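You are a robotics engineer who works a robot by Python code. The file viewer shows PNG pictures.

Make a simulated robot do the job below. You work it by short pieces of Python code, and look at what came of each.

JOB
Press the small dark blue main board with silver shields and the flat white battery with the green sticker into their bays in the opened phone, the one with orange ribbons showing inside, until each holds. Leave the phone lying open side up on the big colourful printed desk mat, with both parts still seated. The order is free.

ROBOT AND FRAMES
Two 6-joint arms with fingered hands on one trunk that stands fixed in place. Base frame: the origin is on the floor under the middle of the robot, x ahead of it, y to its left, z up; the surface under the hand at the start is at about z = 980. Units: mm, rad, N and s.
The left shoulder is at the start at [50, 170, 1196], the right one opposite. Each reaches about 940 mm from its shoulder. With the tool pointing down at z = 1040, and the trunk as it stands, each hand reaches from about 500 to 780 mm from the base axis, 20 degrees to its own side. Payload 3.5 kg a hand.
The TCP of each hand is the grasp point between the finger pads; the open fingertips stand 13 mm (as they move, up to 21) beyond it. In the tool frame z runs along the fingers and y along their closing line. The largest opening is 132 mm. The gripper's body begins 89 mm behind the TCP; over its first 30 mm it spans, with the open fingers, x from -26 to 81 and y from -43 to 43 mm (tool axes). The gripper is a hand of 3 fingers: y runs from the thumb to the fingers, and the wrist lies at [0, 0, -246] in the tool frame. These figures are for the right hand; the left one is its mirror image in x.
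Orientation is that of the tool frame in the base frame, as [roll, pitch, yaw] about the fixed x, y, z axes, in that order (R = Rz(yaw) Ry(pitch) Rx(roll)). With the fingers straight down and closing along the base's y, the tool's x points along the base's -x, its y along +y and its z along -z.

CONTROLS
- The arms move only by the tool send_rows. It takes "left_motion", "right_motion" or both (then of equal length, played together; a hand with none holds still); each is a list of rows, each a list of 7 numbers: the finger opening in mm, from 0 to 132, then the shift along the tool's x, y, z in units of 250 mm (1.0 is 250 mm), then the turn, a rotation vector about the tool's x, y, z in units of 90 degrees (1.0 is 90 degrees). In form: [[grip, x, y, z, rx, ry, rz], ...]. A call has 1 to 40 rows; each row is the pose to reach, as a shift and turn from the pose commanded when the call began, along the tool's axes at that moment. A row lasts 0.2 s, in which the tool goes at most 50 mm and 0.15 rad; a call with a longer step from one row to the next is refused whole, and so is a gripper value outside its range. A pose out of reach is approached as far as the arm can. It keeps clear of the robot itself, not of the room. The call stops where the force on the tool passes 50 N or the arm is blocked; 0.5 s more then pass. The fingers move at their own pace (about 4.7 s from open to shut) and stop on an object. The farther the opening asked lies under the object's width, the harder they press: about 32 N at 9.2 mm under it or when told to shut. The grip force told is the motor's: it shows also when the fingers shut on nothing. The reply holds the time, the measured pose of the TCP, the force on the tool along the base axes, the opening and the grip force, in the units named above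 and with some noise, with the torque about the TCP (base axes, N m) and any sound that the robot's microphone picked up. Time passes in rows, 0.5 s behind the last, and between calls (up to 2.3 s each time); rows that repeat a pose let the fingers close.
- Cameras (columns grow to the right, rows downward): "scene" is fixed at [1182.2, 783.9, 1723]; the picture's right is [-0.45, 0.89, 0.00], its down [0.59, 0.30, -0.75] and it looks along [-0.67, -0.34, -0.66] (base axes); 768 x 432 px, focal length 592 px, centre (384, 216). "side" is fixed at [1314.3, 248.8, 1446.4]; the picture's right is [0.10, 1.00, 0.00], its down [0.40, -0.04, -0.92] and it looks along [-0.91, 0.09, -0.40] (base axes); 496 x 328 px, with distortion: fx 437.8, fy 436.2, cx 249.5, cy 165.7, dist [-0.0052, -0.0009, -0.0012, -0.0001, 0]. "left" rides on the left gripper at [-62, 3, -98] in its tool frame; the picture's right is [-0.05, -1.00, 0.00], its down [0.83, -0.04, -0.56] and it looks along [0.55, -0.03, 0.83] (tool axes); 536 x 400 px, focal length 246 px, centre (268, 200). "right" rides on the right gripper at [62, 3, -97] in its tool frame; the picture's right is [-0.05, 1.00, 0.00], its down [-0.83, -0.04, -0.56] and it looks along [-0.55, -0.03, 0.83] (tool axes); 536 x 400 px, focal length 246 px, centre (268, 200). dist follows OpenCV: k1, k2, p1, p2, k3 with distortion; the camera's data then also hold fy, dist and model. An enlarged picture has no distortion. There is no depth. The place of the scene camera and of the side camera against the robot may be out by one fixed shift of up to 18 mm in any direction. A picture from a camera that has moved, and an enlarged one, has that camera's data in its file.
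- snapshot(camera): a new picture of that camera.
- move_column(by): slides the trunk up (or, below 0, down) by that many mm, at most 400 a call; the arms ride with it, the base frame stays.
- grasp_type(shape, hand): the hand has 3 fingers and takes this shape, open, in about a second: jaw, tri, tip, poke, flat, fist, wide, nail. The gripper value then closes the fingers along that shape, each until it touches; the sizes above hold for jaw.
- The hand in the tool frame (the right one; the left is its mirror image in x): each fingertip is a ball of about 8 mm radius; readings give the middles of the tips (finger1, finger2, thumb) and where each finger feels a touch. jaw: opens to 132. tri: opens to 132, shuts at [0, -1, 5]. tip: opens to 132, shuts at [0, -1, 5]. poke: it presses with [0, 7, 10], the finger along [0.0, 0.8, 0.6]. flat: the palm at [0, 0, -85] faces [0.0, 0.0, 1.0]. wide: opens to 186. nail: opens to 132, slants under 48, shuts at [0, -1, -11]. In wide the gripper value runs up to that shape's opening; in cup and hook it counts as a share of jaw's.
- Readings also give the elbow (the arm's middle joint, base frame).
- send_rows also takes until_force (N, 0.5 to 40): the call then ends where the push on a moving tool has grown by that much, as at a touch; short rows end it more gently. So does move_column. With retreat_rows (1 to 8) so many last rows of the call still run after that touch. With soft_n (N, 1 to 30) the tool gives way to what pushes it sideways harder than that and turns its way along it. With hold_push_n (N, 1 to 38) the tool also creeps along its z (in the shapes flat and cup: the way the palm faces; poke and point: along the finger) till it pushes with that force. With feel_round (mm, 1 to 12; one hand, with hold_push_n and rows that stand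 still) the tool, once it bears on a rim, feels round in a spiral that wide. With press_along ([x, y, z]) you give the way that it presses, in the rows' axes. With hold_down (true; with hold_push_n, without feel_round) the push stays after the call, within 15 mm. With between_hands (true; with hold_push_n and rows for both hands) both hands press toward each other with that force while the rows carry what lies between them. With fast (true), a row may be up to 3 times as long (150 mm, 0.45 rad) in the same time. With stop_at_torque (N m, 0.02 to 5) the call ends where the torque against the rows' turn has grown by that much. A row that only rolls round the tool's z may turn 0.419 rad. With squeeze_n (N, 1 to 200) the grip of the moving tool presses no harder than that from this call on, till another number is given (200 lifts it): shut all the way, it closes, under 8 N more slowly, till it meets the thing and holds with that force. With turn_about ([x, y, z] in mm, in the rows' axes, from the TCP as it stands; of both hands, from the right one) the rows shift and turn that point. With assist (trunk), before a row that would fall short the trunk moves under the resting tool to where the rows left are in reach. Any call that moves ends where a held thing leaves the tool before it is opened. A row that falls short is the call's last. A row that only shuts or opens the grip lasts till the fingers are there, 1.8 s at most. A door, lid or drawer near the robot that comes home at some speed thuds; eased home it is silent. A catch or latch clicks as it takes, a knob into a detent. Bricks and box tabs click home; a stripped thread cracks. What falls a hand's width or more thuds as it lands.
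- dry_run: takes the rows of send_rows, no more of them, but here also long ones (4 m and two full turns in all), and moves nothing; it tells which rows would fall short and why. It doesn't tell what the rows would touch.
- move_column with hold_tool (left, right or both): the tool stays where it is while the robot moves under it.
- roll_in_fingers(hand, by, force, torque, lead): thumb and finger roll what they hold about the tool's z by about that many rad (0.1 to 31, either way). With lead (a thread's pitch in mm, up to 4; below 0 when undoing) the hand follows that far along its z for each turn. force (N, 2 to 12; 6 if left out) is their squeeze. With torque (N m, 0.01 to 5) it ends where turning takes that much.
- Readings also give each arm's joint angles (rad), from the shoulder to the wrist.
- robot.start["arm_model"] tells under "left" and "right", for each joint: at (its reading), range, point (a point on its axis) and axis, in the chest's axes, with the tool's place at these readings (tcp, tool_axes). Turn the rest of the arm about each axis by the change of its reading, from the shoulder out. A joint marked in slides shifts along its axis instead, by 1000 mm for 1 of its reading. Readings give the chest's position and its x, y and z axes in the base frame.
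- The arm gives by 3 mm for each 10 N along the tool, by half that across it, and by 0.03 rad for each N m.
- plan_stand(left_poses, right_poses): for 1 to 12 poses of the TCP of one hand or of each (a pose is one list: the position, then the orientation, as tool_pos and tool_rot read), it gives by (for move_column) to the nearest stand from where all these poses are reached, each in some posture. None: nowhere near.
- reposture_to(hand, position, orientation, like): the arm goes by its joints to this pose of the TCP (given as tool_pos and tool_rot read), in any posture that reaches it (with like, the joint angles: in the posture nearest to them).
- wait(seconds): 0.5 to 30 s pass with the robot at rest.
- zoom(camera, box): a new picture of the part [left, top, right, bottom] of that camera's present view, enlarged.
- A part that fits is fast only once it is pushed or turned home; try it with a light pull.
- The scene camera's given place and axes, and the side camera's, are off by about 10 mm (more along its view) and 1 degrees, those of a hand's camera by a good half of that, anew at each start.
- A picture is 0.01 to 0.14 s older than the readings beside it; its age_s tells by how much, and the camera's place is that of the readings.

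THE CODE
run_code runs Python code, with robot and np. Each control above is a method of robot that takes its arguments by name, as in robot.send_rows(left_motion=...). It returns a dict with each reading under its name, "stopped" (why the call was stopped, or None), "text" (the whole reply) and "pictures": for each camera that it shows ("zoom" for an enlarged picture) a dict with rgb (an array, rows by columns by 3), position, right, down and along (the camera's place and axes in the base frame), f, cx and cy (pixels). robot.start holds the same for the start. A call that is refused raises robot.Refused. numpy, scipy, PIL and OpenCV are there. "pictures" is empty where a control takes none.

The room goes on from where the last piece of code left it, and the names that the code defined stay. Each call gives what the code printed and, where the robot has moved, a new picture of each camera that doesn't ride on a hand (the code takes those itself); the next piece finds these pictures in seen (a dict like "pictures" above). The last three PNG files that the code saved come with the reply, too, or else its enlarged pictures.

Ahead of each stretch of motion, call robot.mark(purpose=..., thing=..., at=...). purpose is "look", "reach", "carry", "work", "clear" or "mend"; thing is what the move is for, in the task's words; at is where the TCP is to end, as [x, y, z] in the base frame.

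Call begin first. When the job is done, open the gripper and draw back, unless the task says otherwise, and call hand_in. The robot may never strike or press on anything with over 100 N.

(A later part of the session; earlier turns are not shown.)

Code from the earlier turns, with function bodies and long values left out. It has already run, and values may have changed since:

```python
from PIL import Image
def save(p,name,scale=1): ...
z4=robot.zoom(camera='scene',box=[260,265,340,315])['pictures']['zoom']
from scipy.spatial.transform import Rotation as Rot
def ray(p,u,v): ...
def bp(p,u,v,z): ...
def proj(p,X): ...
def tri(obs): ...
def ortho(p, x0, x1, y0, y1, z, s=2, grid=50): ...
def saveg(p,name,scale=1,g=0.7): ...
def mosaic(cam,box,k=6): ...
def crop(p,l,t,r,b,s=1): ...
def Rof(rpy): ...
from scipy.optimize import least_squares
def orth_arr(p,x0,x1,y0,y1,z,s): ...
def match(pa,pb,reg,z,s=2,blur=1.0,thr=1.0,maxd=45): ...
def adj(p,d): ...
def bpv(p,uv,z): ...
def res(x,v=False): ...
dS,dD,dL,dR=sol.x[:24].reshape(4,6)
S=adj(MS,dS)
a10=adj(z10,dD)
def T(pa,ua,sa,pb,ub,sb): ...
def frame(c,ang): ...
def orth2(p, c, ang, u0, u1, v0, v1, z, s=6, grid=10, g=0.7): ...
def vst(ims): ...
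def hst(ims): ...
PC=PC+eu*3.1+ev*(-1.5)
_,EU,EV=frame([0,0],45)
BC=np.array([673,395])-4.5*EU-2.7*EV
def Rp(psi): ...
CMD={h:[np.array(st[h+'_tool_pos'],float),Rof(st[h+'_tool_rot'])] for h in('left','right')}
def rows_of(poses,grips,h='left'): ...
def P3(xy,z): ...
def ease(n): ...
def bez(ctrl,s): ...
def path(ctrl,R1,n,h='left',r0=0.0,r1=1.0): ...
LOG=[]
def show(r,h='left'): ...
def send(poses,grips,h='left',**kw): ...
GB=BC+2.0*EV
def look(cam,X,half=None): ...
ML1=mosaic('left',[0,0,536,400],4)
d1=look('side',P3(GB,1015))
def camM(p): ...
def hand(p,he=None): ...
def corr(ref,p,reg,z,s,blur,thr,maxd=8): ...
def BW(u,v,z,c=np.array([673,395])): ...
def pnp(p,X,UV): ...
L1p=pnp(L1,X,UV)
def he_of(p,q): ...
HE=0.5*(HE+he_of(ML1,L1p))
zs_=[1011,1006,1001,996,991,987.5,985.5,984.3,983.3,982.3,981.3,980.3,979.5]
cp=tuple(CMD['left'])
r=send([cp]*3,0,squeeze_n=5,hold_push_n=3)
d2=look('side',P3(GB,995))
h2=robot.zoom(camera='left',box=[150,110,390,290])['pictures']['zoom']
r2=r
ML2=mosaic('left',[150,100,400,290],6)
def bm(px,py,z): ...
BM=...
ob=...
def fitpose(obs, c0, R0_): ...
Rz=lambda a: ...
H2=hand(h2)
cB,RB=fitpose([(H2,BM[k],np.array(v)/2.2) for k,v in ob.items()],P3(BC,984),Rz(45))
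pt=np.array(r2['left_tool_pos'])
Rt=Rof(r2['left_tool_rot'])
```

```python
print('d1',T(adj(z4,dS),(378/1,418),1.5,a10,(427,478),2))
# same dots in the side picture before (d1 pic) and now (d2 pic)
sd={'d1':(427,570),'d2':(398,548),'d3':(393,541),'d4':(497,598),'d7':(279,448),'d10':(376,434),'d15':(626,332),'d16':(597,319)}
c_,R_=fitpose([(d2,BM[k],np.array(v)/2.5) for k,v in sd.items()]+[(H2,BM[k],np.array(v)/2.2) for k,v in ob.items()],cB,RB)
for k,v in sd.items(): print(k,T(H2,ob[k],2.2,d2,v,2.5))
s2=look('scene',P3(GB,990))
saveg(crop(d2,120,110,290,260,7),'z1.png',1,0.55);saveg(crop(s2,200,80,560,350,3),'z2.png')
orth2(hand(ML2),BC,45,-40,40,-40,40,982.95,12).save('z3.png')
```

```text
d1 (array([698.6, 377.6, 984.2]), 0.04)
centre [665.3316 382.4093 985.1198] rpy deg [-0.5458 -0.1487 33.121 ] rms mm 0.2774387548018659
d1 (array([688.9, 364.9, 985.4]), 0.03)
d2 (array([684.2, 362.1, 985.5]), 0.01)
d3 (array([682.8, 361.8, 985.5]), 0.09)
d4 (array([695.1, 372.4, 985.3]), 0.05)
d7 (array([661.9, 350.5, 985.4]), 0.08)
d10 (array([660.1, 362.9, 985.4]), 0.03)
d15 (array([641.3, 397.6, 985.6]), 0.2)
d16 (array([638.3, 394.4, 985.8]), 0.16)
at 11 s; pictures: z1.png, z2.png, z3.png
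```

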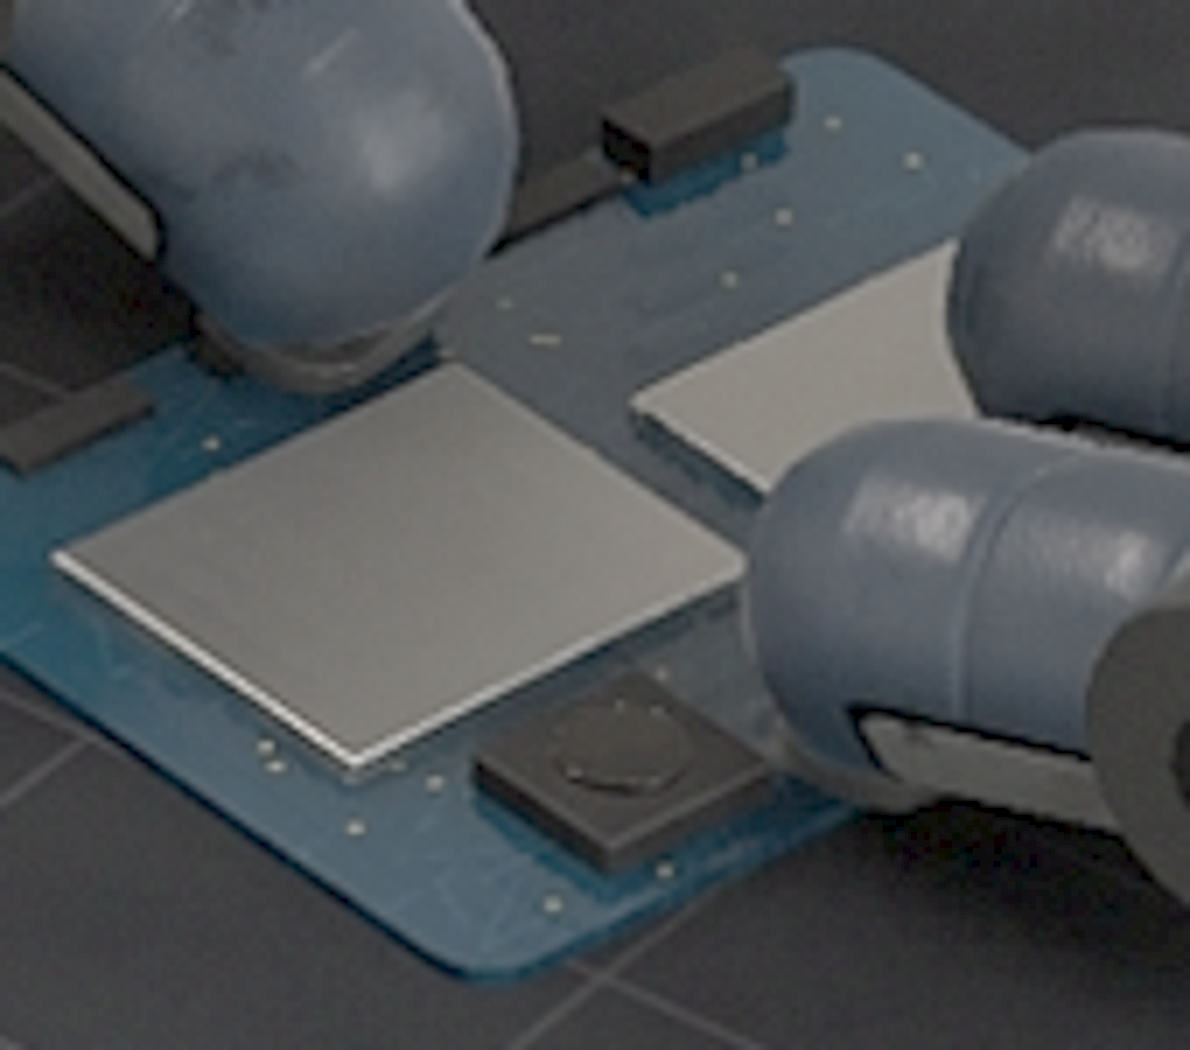

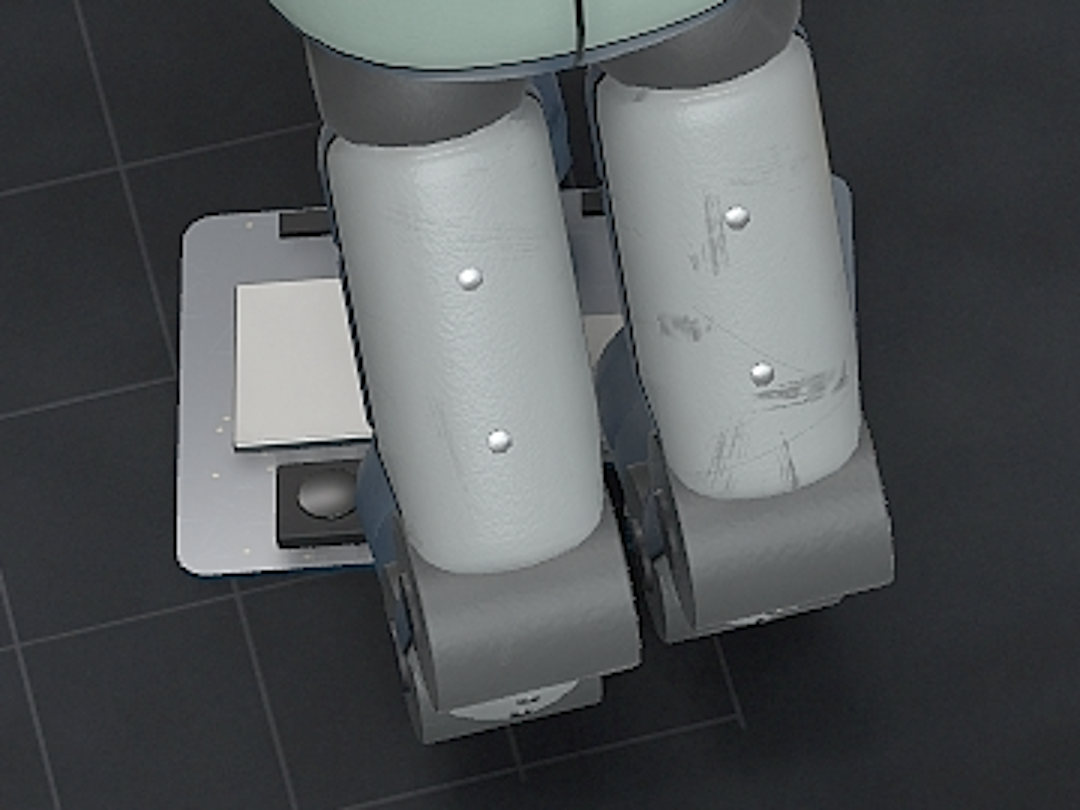

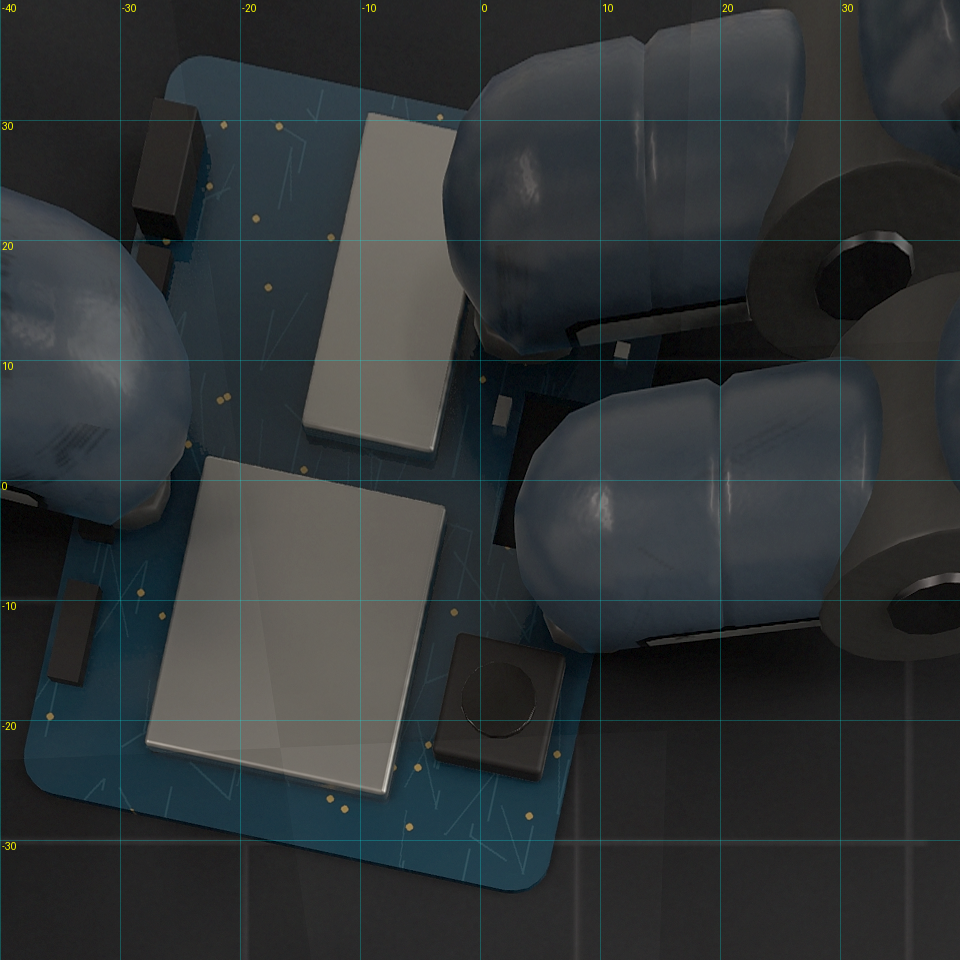

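```python
CMD['left']=[P3(GB,979.0),Rp(-45)]
bay=PC+52.3*EU-0.3*EV
robot.mark(purpose='carry',thing='small dark blue main board',at=[float(bay[0]+3),float(bay[1]+8),988.0])
r=send([(P3(GB,z),Rp(-45)) for z in (983,990,998,1005,1009)],0)
d3=look('side',P3(GB,1012));saveg(d3,'z1.png',2.5)
h3=robot.zoom(camera='left',box=[150,110,390,290])['pictures']['zoom'];saveg(h3,'z2.png',2.2)
```

```text
time_s: 11.6
left_tool_pos: [672.4, 389.0, 990.3]
left_tool_rot: [-3.14, -0.002, 2.356]
left_contact_force: [0.0, 0.2, 0.4]
left_ft_torque: [-0.05, -0.02, -0.01]
left_grip_width: 26.8
left_grip_force: 0.0
left_shape: nail
left_fingertips: [[-11.9, 9.9, -12.5], [11.9, 4.3, -11.7], [0.0, -30.1, -11.6]]
left_joint angles: [0.339, 1.634, 0.0, 0.241, 0.0, -1.637, 0.449]
left joints allow a turn about the tool's z of: [3.316, -2.443]
stopped in row 2 (left hand): the held thing left the tool; the commanded pose is now the measured one
stopped: stopped in row 2 (left hand): the held thing left the tool; the commanded pose is now the measured one | aimed [ 670.313  391.323 1009.   ]
at 12 s; pictures: scene, side, z1.png, z2.png
```

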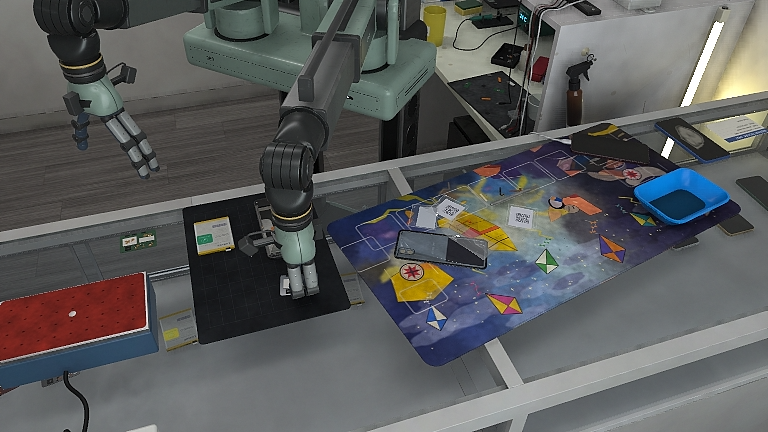

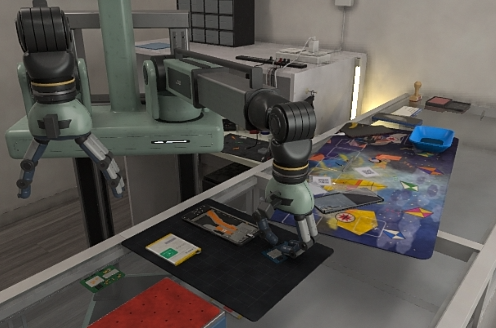

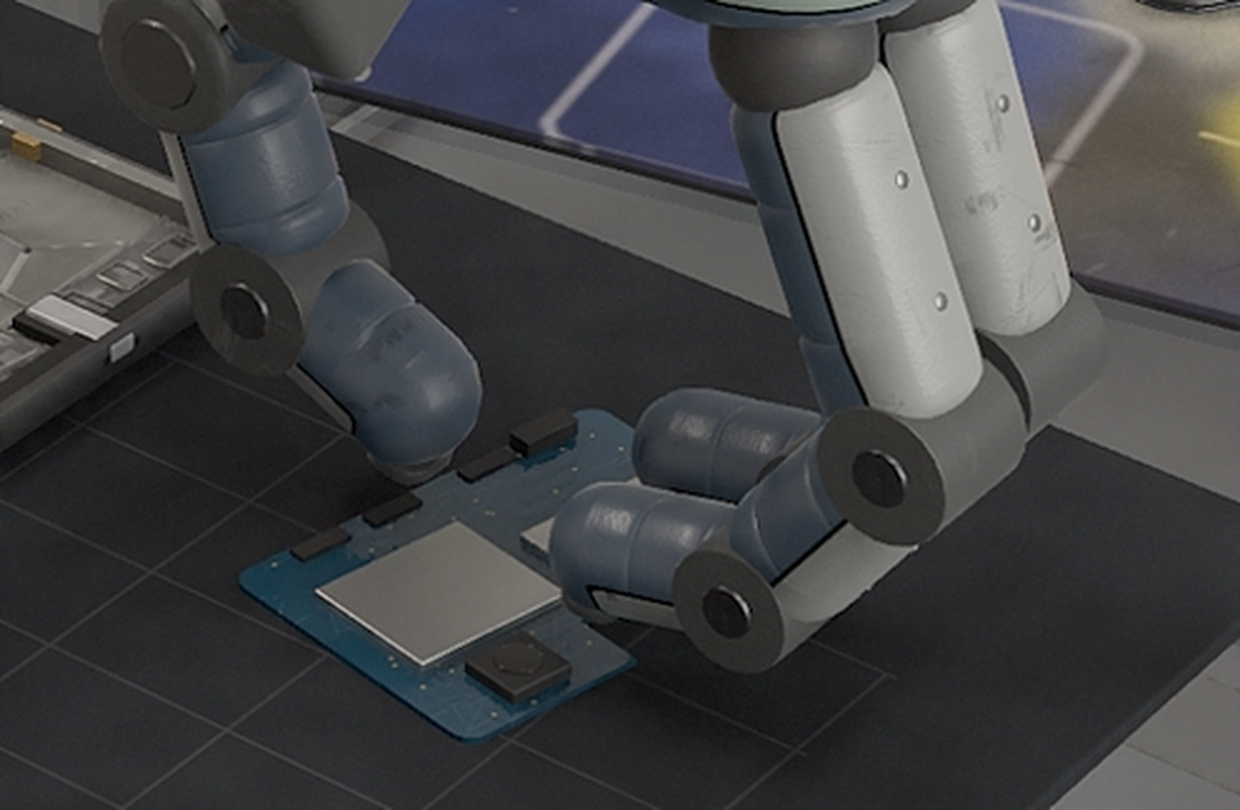

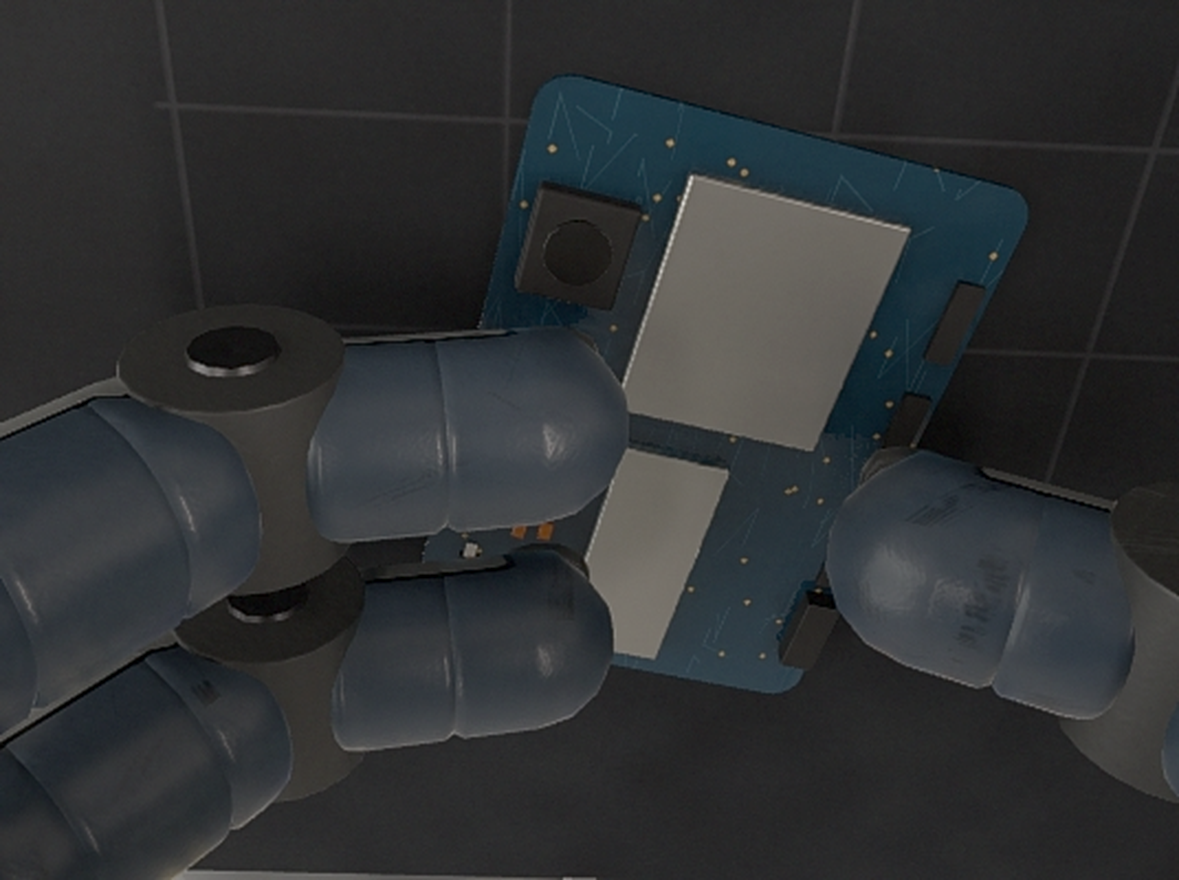

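```python
r3=r
def blob(p,uv,rad=3):
    a=np.asarray(p['rgb']).astype(float);u,v=uv
    for _ in range(3):
        i0,j0=int(v)-rad,int(u)-rad
        w=a[i0:i0+2*rad+1,j0:j0+2*rad+1,0];w=np.clip(w-(np.median(w)+0.4*(w.max()-np.median(w))),0,None)
        I,J=np.mgrid[:2*rad+1,:2*rad+1];u=j0+.5+(w*J).sum()/w.sum();v=i0+.5+(w*I).sum()/w.sum()
    return np.array([u,v])
for k,v in sd.items():
    a=blob(d2,np.array(v)/2.5,2);off=np.array([d3['cx']-d2['cx'],d3['cy']-d2['cy']]);b=blob(d3,a+off,2)
    print(k,(b-off-a)/d2['f']*810)
s3=look('scene',P3(GB,990))
ML3=mosaic('left',[0,0,536,400],4)
L3=hand(ML3)
cs=[corr(S,L3,(480,690,390,700),982.95,2,1.0,1.5)]
print(len(cs[0][0]))
hst([Image.fromarray(crop(s,250,130,400,290,4)['rgb']) for s in (s2,s3)]).save('z1.png')
saveg(ML3,'z2.png',0.65)
saveg(crop(d3,120,140,290,290,7),'z3.png',1,0.55)
```

```text
d1 [ 0.0037 -0.4832]
d2 [ 0.0501 -0.3489]
d3 [0.2193 0.1799]
d4 [ 0.0638 -0.4552]
d7 [-0.0325 -0.3961]
d10 [-0.0078 -0.3988]
d15 [-0.1254 -0.3815]
d16 [-0.1691 -0.2706]
110
at 19 s; pictures: z1.png, z2.png, z3.png
```

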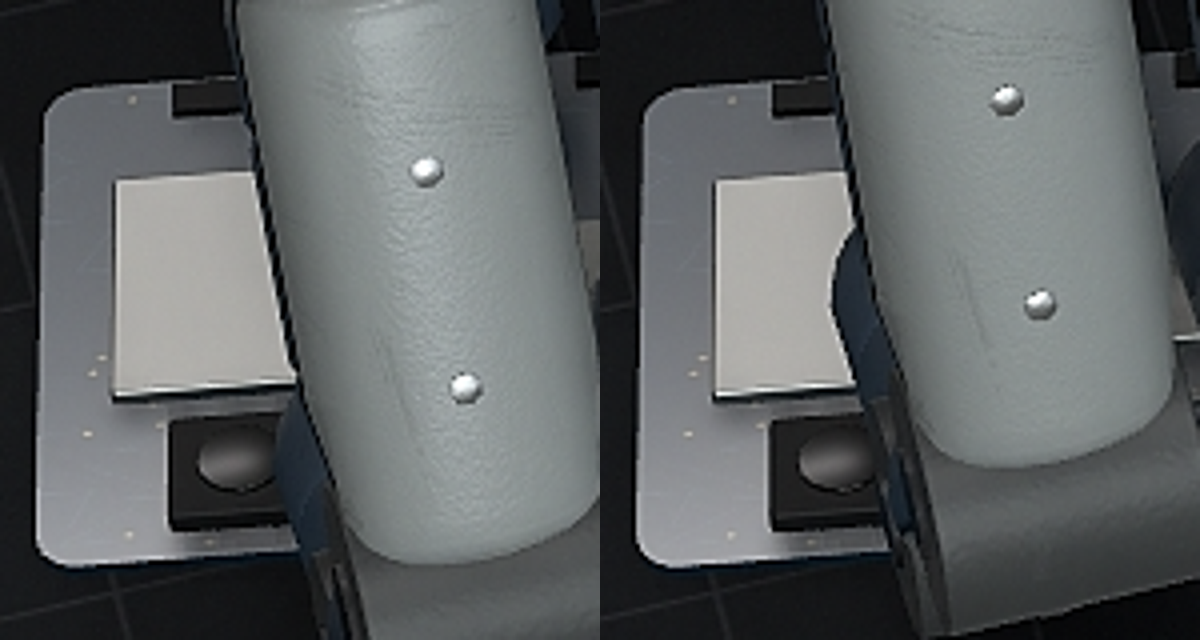

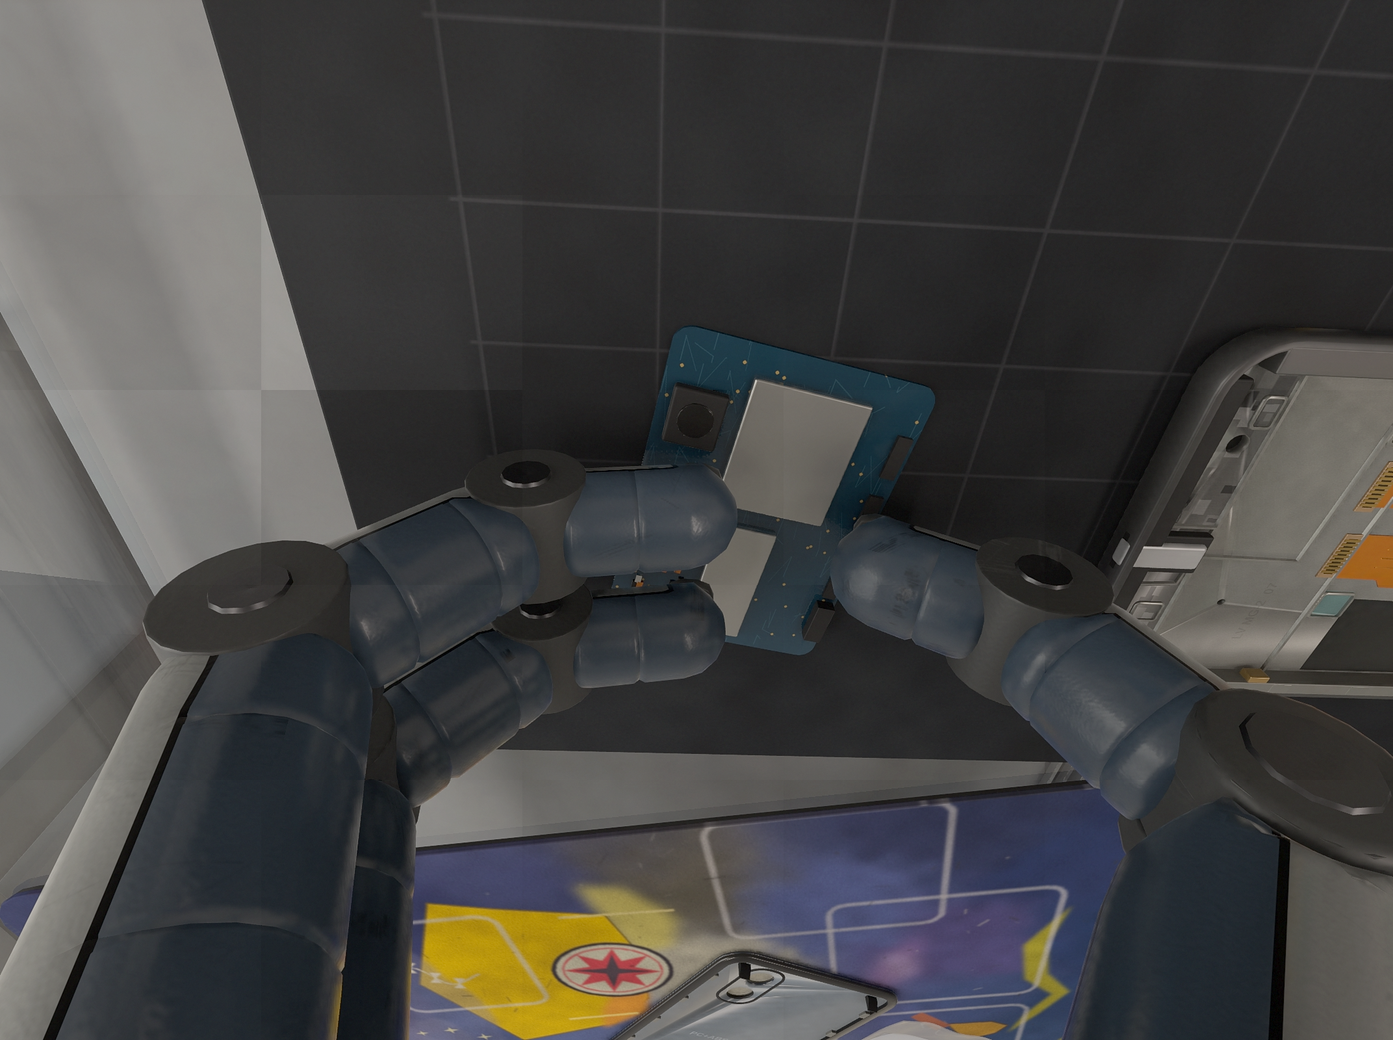

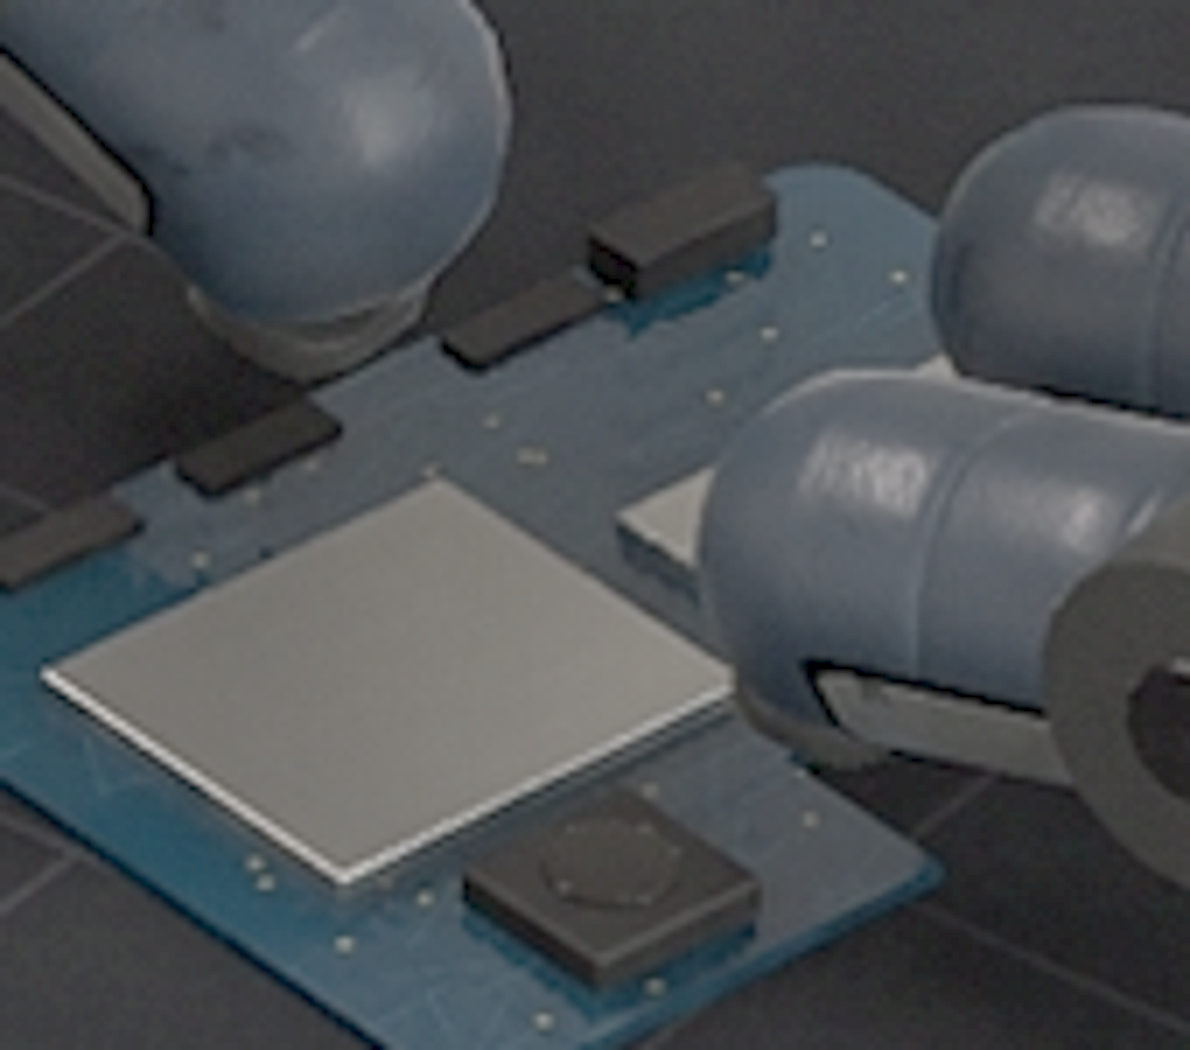

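```python
r=robot.wait(seconds=0.5);show(r);r3=r
HZ=mosaic('left',[170,160,400,280],6)
d3=look('side',P3(GB,1000))
saveg(HZ,'z1.png',1,0.55);saveg(crop(d3,90,70,380,260,5),'z2.png',1,0.55)
print(LOG[1]['text'])
```

```text
time_s: 21.0
left_tool_pos: [672.7, 389.5, 990.2]
left_tool_rot: [-3.14, -0.002, 2.356]
left_contact_force: [-0.4, -0.2, -0.6]
left_mean force: [0.26, 0.11, 0.05]
left_ft_torque: [0.01, -0.01, 0.01]
left_grip_width: 22.3
left_grip_force: 4.9
left_shape: nail
left_fingertips: [[-11.7, 2.5, -11.8], [12.1, 1.9, -11.8], [-0.3, -31.6, -9.5]]
left_joint angles: [0.34, 1.634, 0.0, 0.241, 0.0, -1.637, 0.447]
time_s: 7.8
left_tool_pos: [670.4, 388.9, 982.5]
left_tool_rot: [-3.137, 0.0, 2.358]
left_contact_force: [0.5, 0.1, 0.9]
left_ft_torque: [0.02, -0.01, 0.01]
left_grip_width: 43.4
left_grip_force: 0.0
left_shape: nail
left_fingertips: [[-11.3, 29.5, -11.3], [12.7, 29.8, -10.6], [0.6, -31.4, -12.3]]
left_joint angles: [0.339, 1.621, 0.0, 0.239, 0.0, -1.625, 0.449]
left_elbow: [577.1, 356.7, 1224.7]
right_tool_pos: [670.3, 34.9, 1131.9]
right_tool_rot: [3.142, 0.0, 3.139]
right_contact_force: [0.2, 0.2, -0.9]
right_ft_torque: [0.0, 0.01, -0.01]
right_grip_width: 131.9
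right_grip_force: 0.0
right_shape: jaw
right_fingertips: [[11.8, 72.9, 5.4], [-11.6, 73.8, 5.0], [-0.5, -75.0, 3.7]]
right_joint angles: [-0.318, 1.845, 0.0, 0.258, 0.0, -1.845, -1.253]
right_elbow: [578.8, 1.8, 1351.7]
left joints allow a turn about the tool's z of: [3.316, -2.443]
trunk travel left (down, up): [-681.0, 29.0]
chest position: [-0.0, 0.3, 1195.5]
chest axes: [[1.0, 0.0, -0.0004], [0.0, 1.0, -0.0005], [0.0004, 0.0005, 1.0]]
at 22 s; pictures: scene, side, z1.png, z2.png
```

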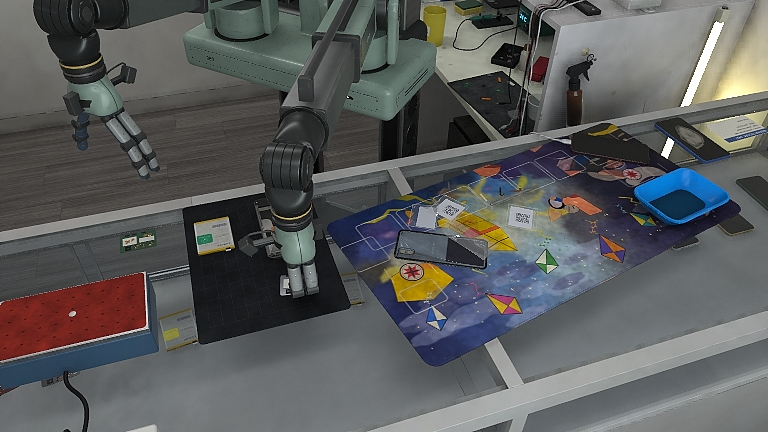

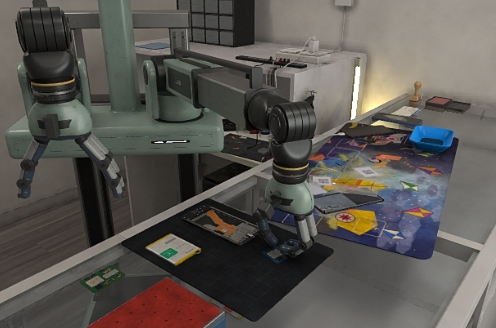

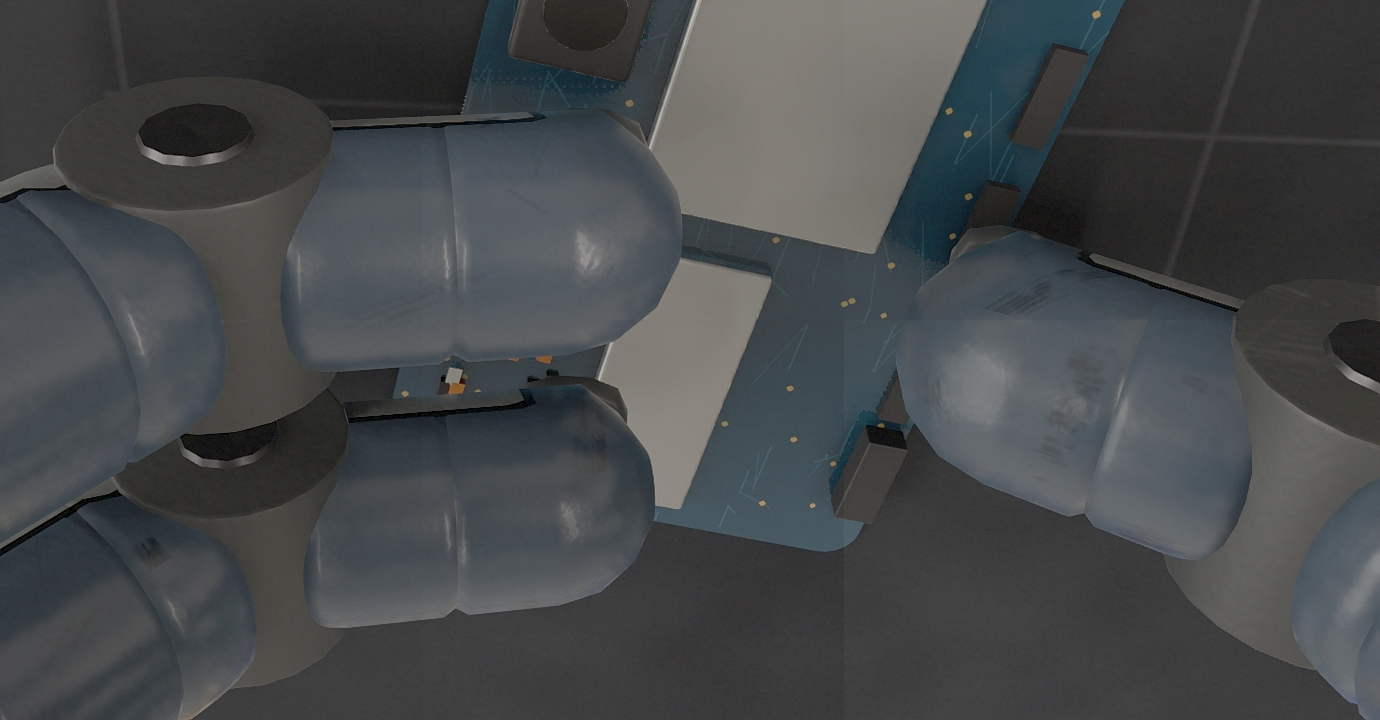

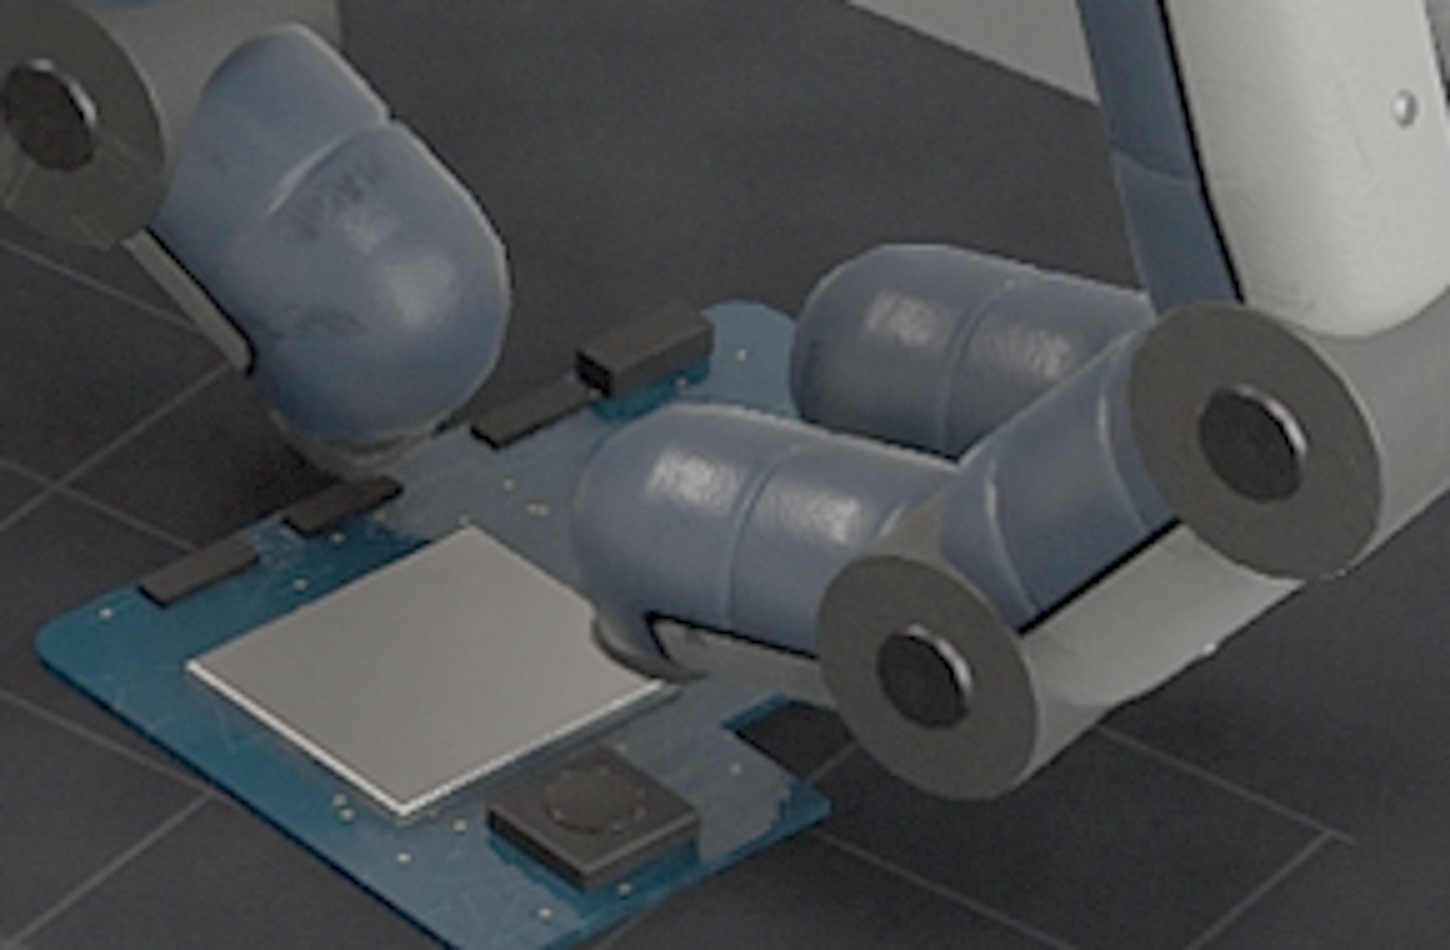

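```python
d4=look('side',P3(GB,995))
print(d4['cx'],d2['cx'],d4['cy'],d2['cy'])
for k,v in sd.items():
    a=blob(d2,np.array(v)/2.5,2);b=blob(d4,a,2);print(k,((b-a)/d2['f']*810).round(2),end=' ')
print()
# board pose now from the side camera alone (flat on the mat)
Pw=np.array([bp(d4,*blob(d4,np.array(v)/2.5,2),984) for k,v in sd.items() if k not in('d3','d2')]);Pm=np.array([BM[k] for k in sd if k not in('d3','d2')])
def fit2d(Pm,Pw):
    a=Pm[:,:2]-Pm[:,:2].mean(0);b=Pw[:,:2]-Pw[:,:2].mean(0)
    th=np.arctan2((a[:,0]*b[:,1]-a[:,1]*b[:,0]).sum(),(a*b).sum());R=Rz(np.degrees(th))[:2,:2]
    c=Pw[:,:2].mean(0)-R@Pm[:,:2].mean(0)
    return c,np.degrees(th),np.sqrt(np.mean((a@R.T-b)**2))
cb,ab,e=fit2d(Pm,Pw);print(cb,ab,e)
Xb={k:P3(cb,984)+Rz(ab)@m for k,m in BM.items()}
g1=[(669,303),(821,311),(970,318),(950,415),(525,298)]
G=bpv(L1p,np.array(g1)/0.65,982.95);print([( round((g[:2]-BC)@EU,1),round((g[:2]-BC)@EV,1)) for g in G])
H2p=pnp(H2,np.array([Xb[k] for k in ob]),np.array([blob(h2,np.array(v)/2.2,2) for v in ob.values()]))
L2p=dict(ML2);L2p.update({k:H2p[k] for k in('position','right','down','along')})
hst([Image.fromarray((255*(crop(ML2,980,560,1200,740,3.5)['rgb']/255.)**.5).astype(np.uint8)),Image.fromarray((255*(crop(d2,135,130,205,185,11)['rgb']/255.)**.5).astype(np.uint8))]).save('z1.png')
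hst([Image.fromarray((255*(crop(ML2,500,400,720,580,3.5)['rgb']/255.)**.5).astype(np.uint8)),Image.fromarray((255*(crop(d2,205,185,275,240,11)['rgb']/255.)**.5).astype(np.uint8))]).save('z2.png')
saveg(crop(d1,60,20,420,230,4),'z3.png',1,0.5)
```

```text
27.6 27.6 -330.2 -330.2
d1 [ 0.1  -0.03] d2 [0.11 0.  ] d3 [0.07 0.  ] d4 [ 0.14 -0.05] d7 [0.03 0.01] d10 [ 0.01 -0.02] d15 [-1.13 -0.44] d16 [-0.04  0.  ] 
[663.2705 382.659 ] 33.89124473277473 0.45404049108555306
[(np.float64(7.4), np.float64(-29.9)), (np.float64(-21.8), np.float64(-29.8)), (np.float64(-50.8), np.float64(-29.9)), (np.float64(-52.4), np.float64(-9.6)), (np.float64(34.5), np.float64(-29.5))]
pnp [-0.5353  1.0747 -0.398  -0.002   0.0049  0.0161] rms 1.3570004086074094
at 24 s; pictures: z1.png, z2.png, z3.png
```

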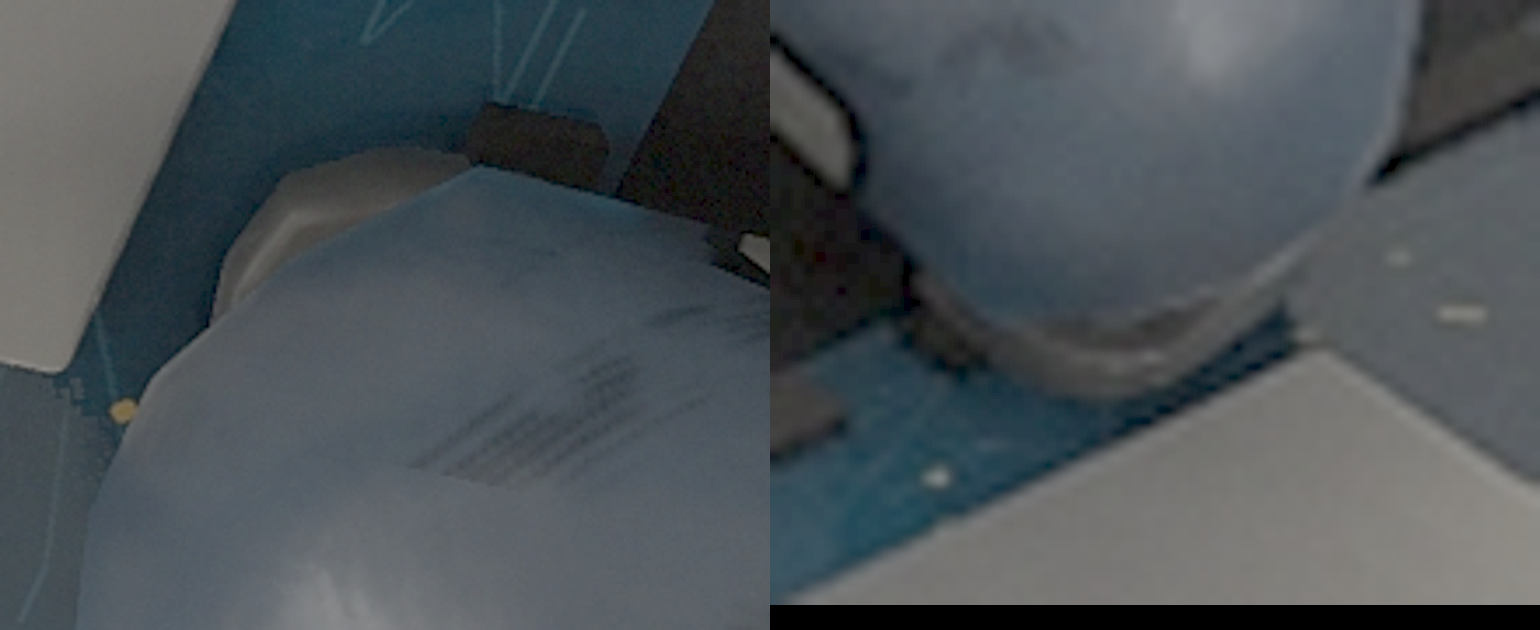

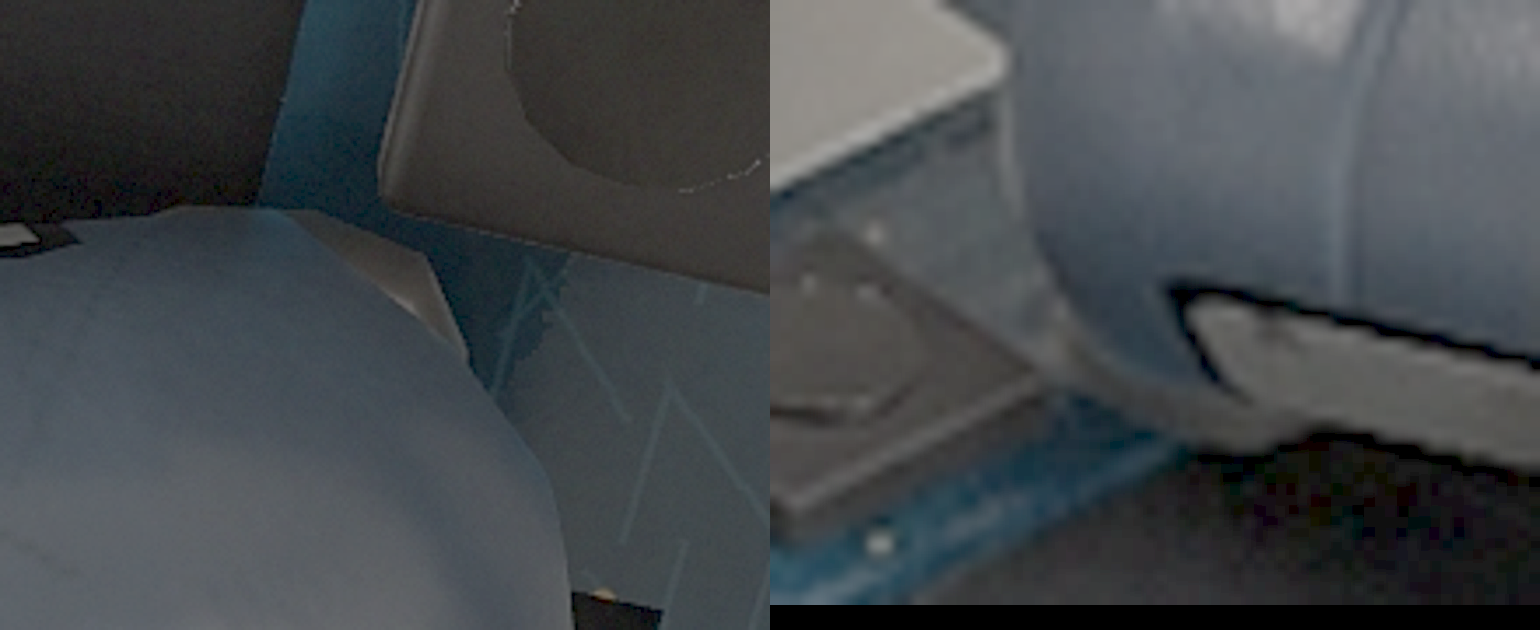

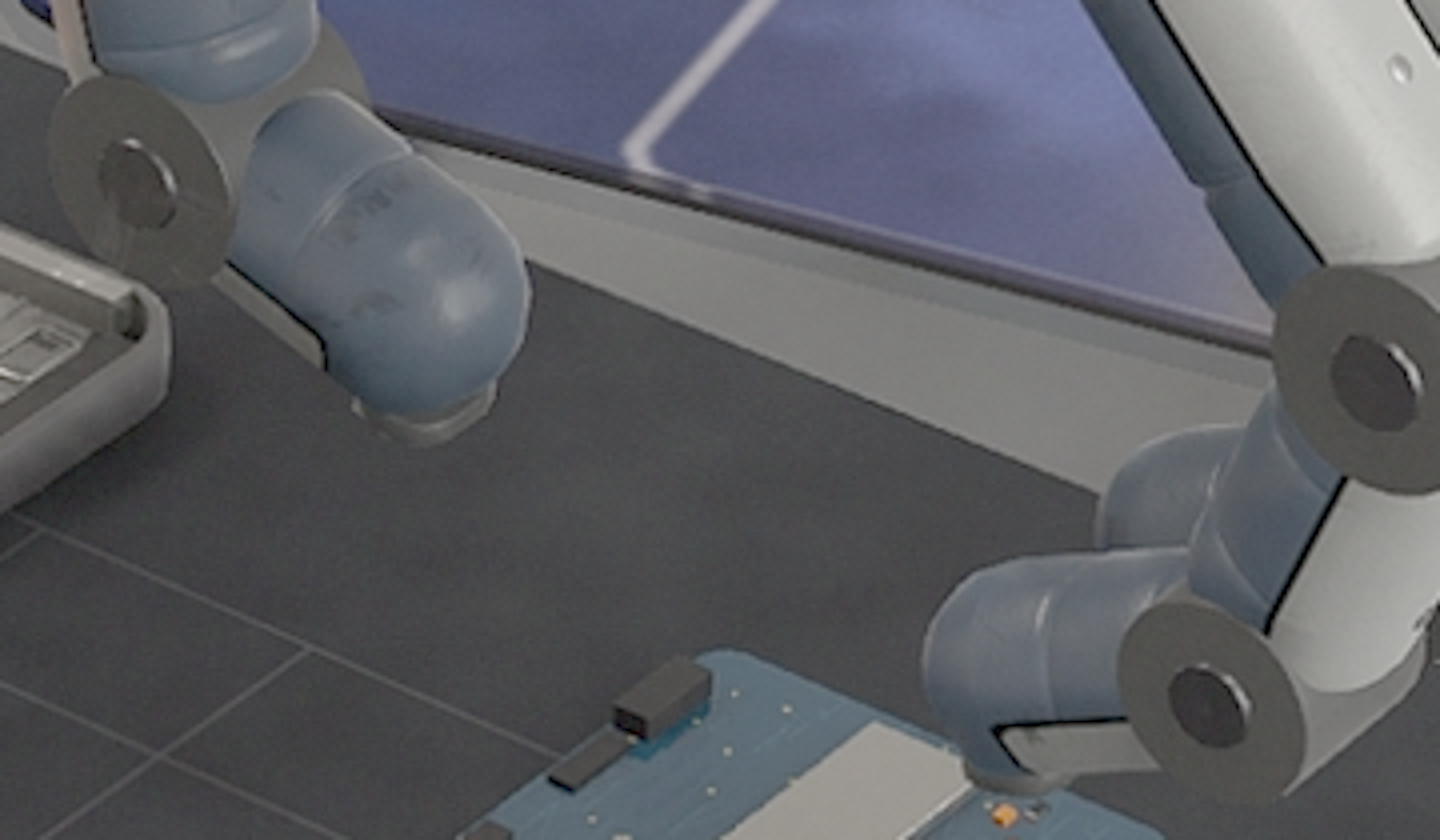

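```python
ks=[k for k in sd if k not in('d3','d2')]
Pw=np.array([bp(d2,*blob(d2,np.array(sd[k])/2.5,2),984) for k in ks]);Pm=np.array([BM[k] for k in ks])
cb,ab,e=fit2d(Pm,Pw);print(cb,ab,e)
Xb={k:P3(cb,984)+Rz(ab)@m for k,m in BM.items()}
ob2={'d1':(812.5,268.5),'d2':(893,294),'d3':(910,307),'d4':(657,275),'d5':(620,348),'d6':(795.5,340),'d7':(1236,416),'d8':(738,508),'d9':(1078,517),'d10':(1097.5,541),'d11':(893.5,650),'d12':(908,804),'d13':(911.5,857),'d14':(839,840.5),'d15':(878,922),'d16':(931,924),'d17':(692,723)}
L2=hand(ML2)
L2p=pnp(L2,np.array([Xb[k] for k in ob2]),np.array([blob(ML2,v,6) for v in ob2.values()]))
def rel(X): return (Rz(ab).T@(X-P3(cb,984))).round(1)
for n,a,b in [('thumb nail top',(1064.3,622.3),(168.6,162.5)),('thumb nail bottom',(1061.4,610.9),(167.3,166.2)),('f1 nail',(620.8,472.5),(231.5,217.5)),('thumb ball',(1130,737),(417/2.5,330/2.5)),('f1 ball',(545,580),(630/2.5,487/2.5)),('f2 ball',(618,853),(700/2.5,380/2.5))]:
    X,e=T(L2p,a,1,d2,b,1);print(n,X,e,rel(X))
print('hover')
for n,a,b in [('thumb nail bottom',(861/.65,528/.65),(60+430/4,20+447/4))]:
    X,e=T(L1p,a,1,d1,b,1);print(n,X,e)
print('cam hover',L1p['position'],'cam closed',L2p['position'])
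# thumb nail's ray in the picture taken at touch
for z in (983,984,985,986): print(z,bp(d2,420/2.5,414/2.5,z))
```

```text
[663.5423 382.7667] 33.237093887435336 0.3618290783439154
pnp [-0.7459  0.3999 -0.2804 -0.0006  0.0032  0.0048] rms 3.749202805287014
thumb nail top [654.8 369.  985.4] 0.39 [-14.9  -6.7   1.4]
thumb nail bottom [654.9 368.7 984.2] 0.26 [-14.9  -7.    0.2]
f1 nail [685.4 384.  985.4] 0.1 [ 19.  -10.9   1.4]
thumb ball [648.7 369.3 992.7] 0.24 [-19.8  -3.1   8.7]
f1 ball [686.  389.8 993.6] 0.19 [22.6 -6.4  9.6]
f2 ball [666.4 402.  994.9] 0.27 [12.9 14.5 10.9]
hover
thumb nail bottom [ 654.6  368.8 1017. ] 0.09
cam hover [ 719.5648  348.9956 1107.1825] cam closed [ 718.1265  348.4211 1073.6766]
983 [652.8239 369.5287 983.    ]
984 [654.2723 369.2882 984.    ]
985 [655.7207 369.0477 985.    ]
986 [657.1692 368.8072 986.    ]
at 24 s; pictures: none, as the robot has not moved
```

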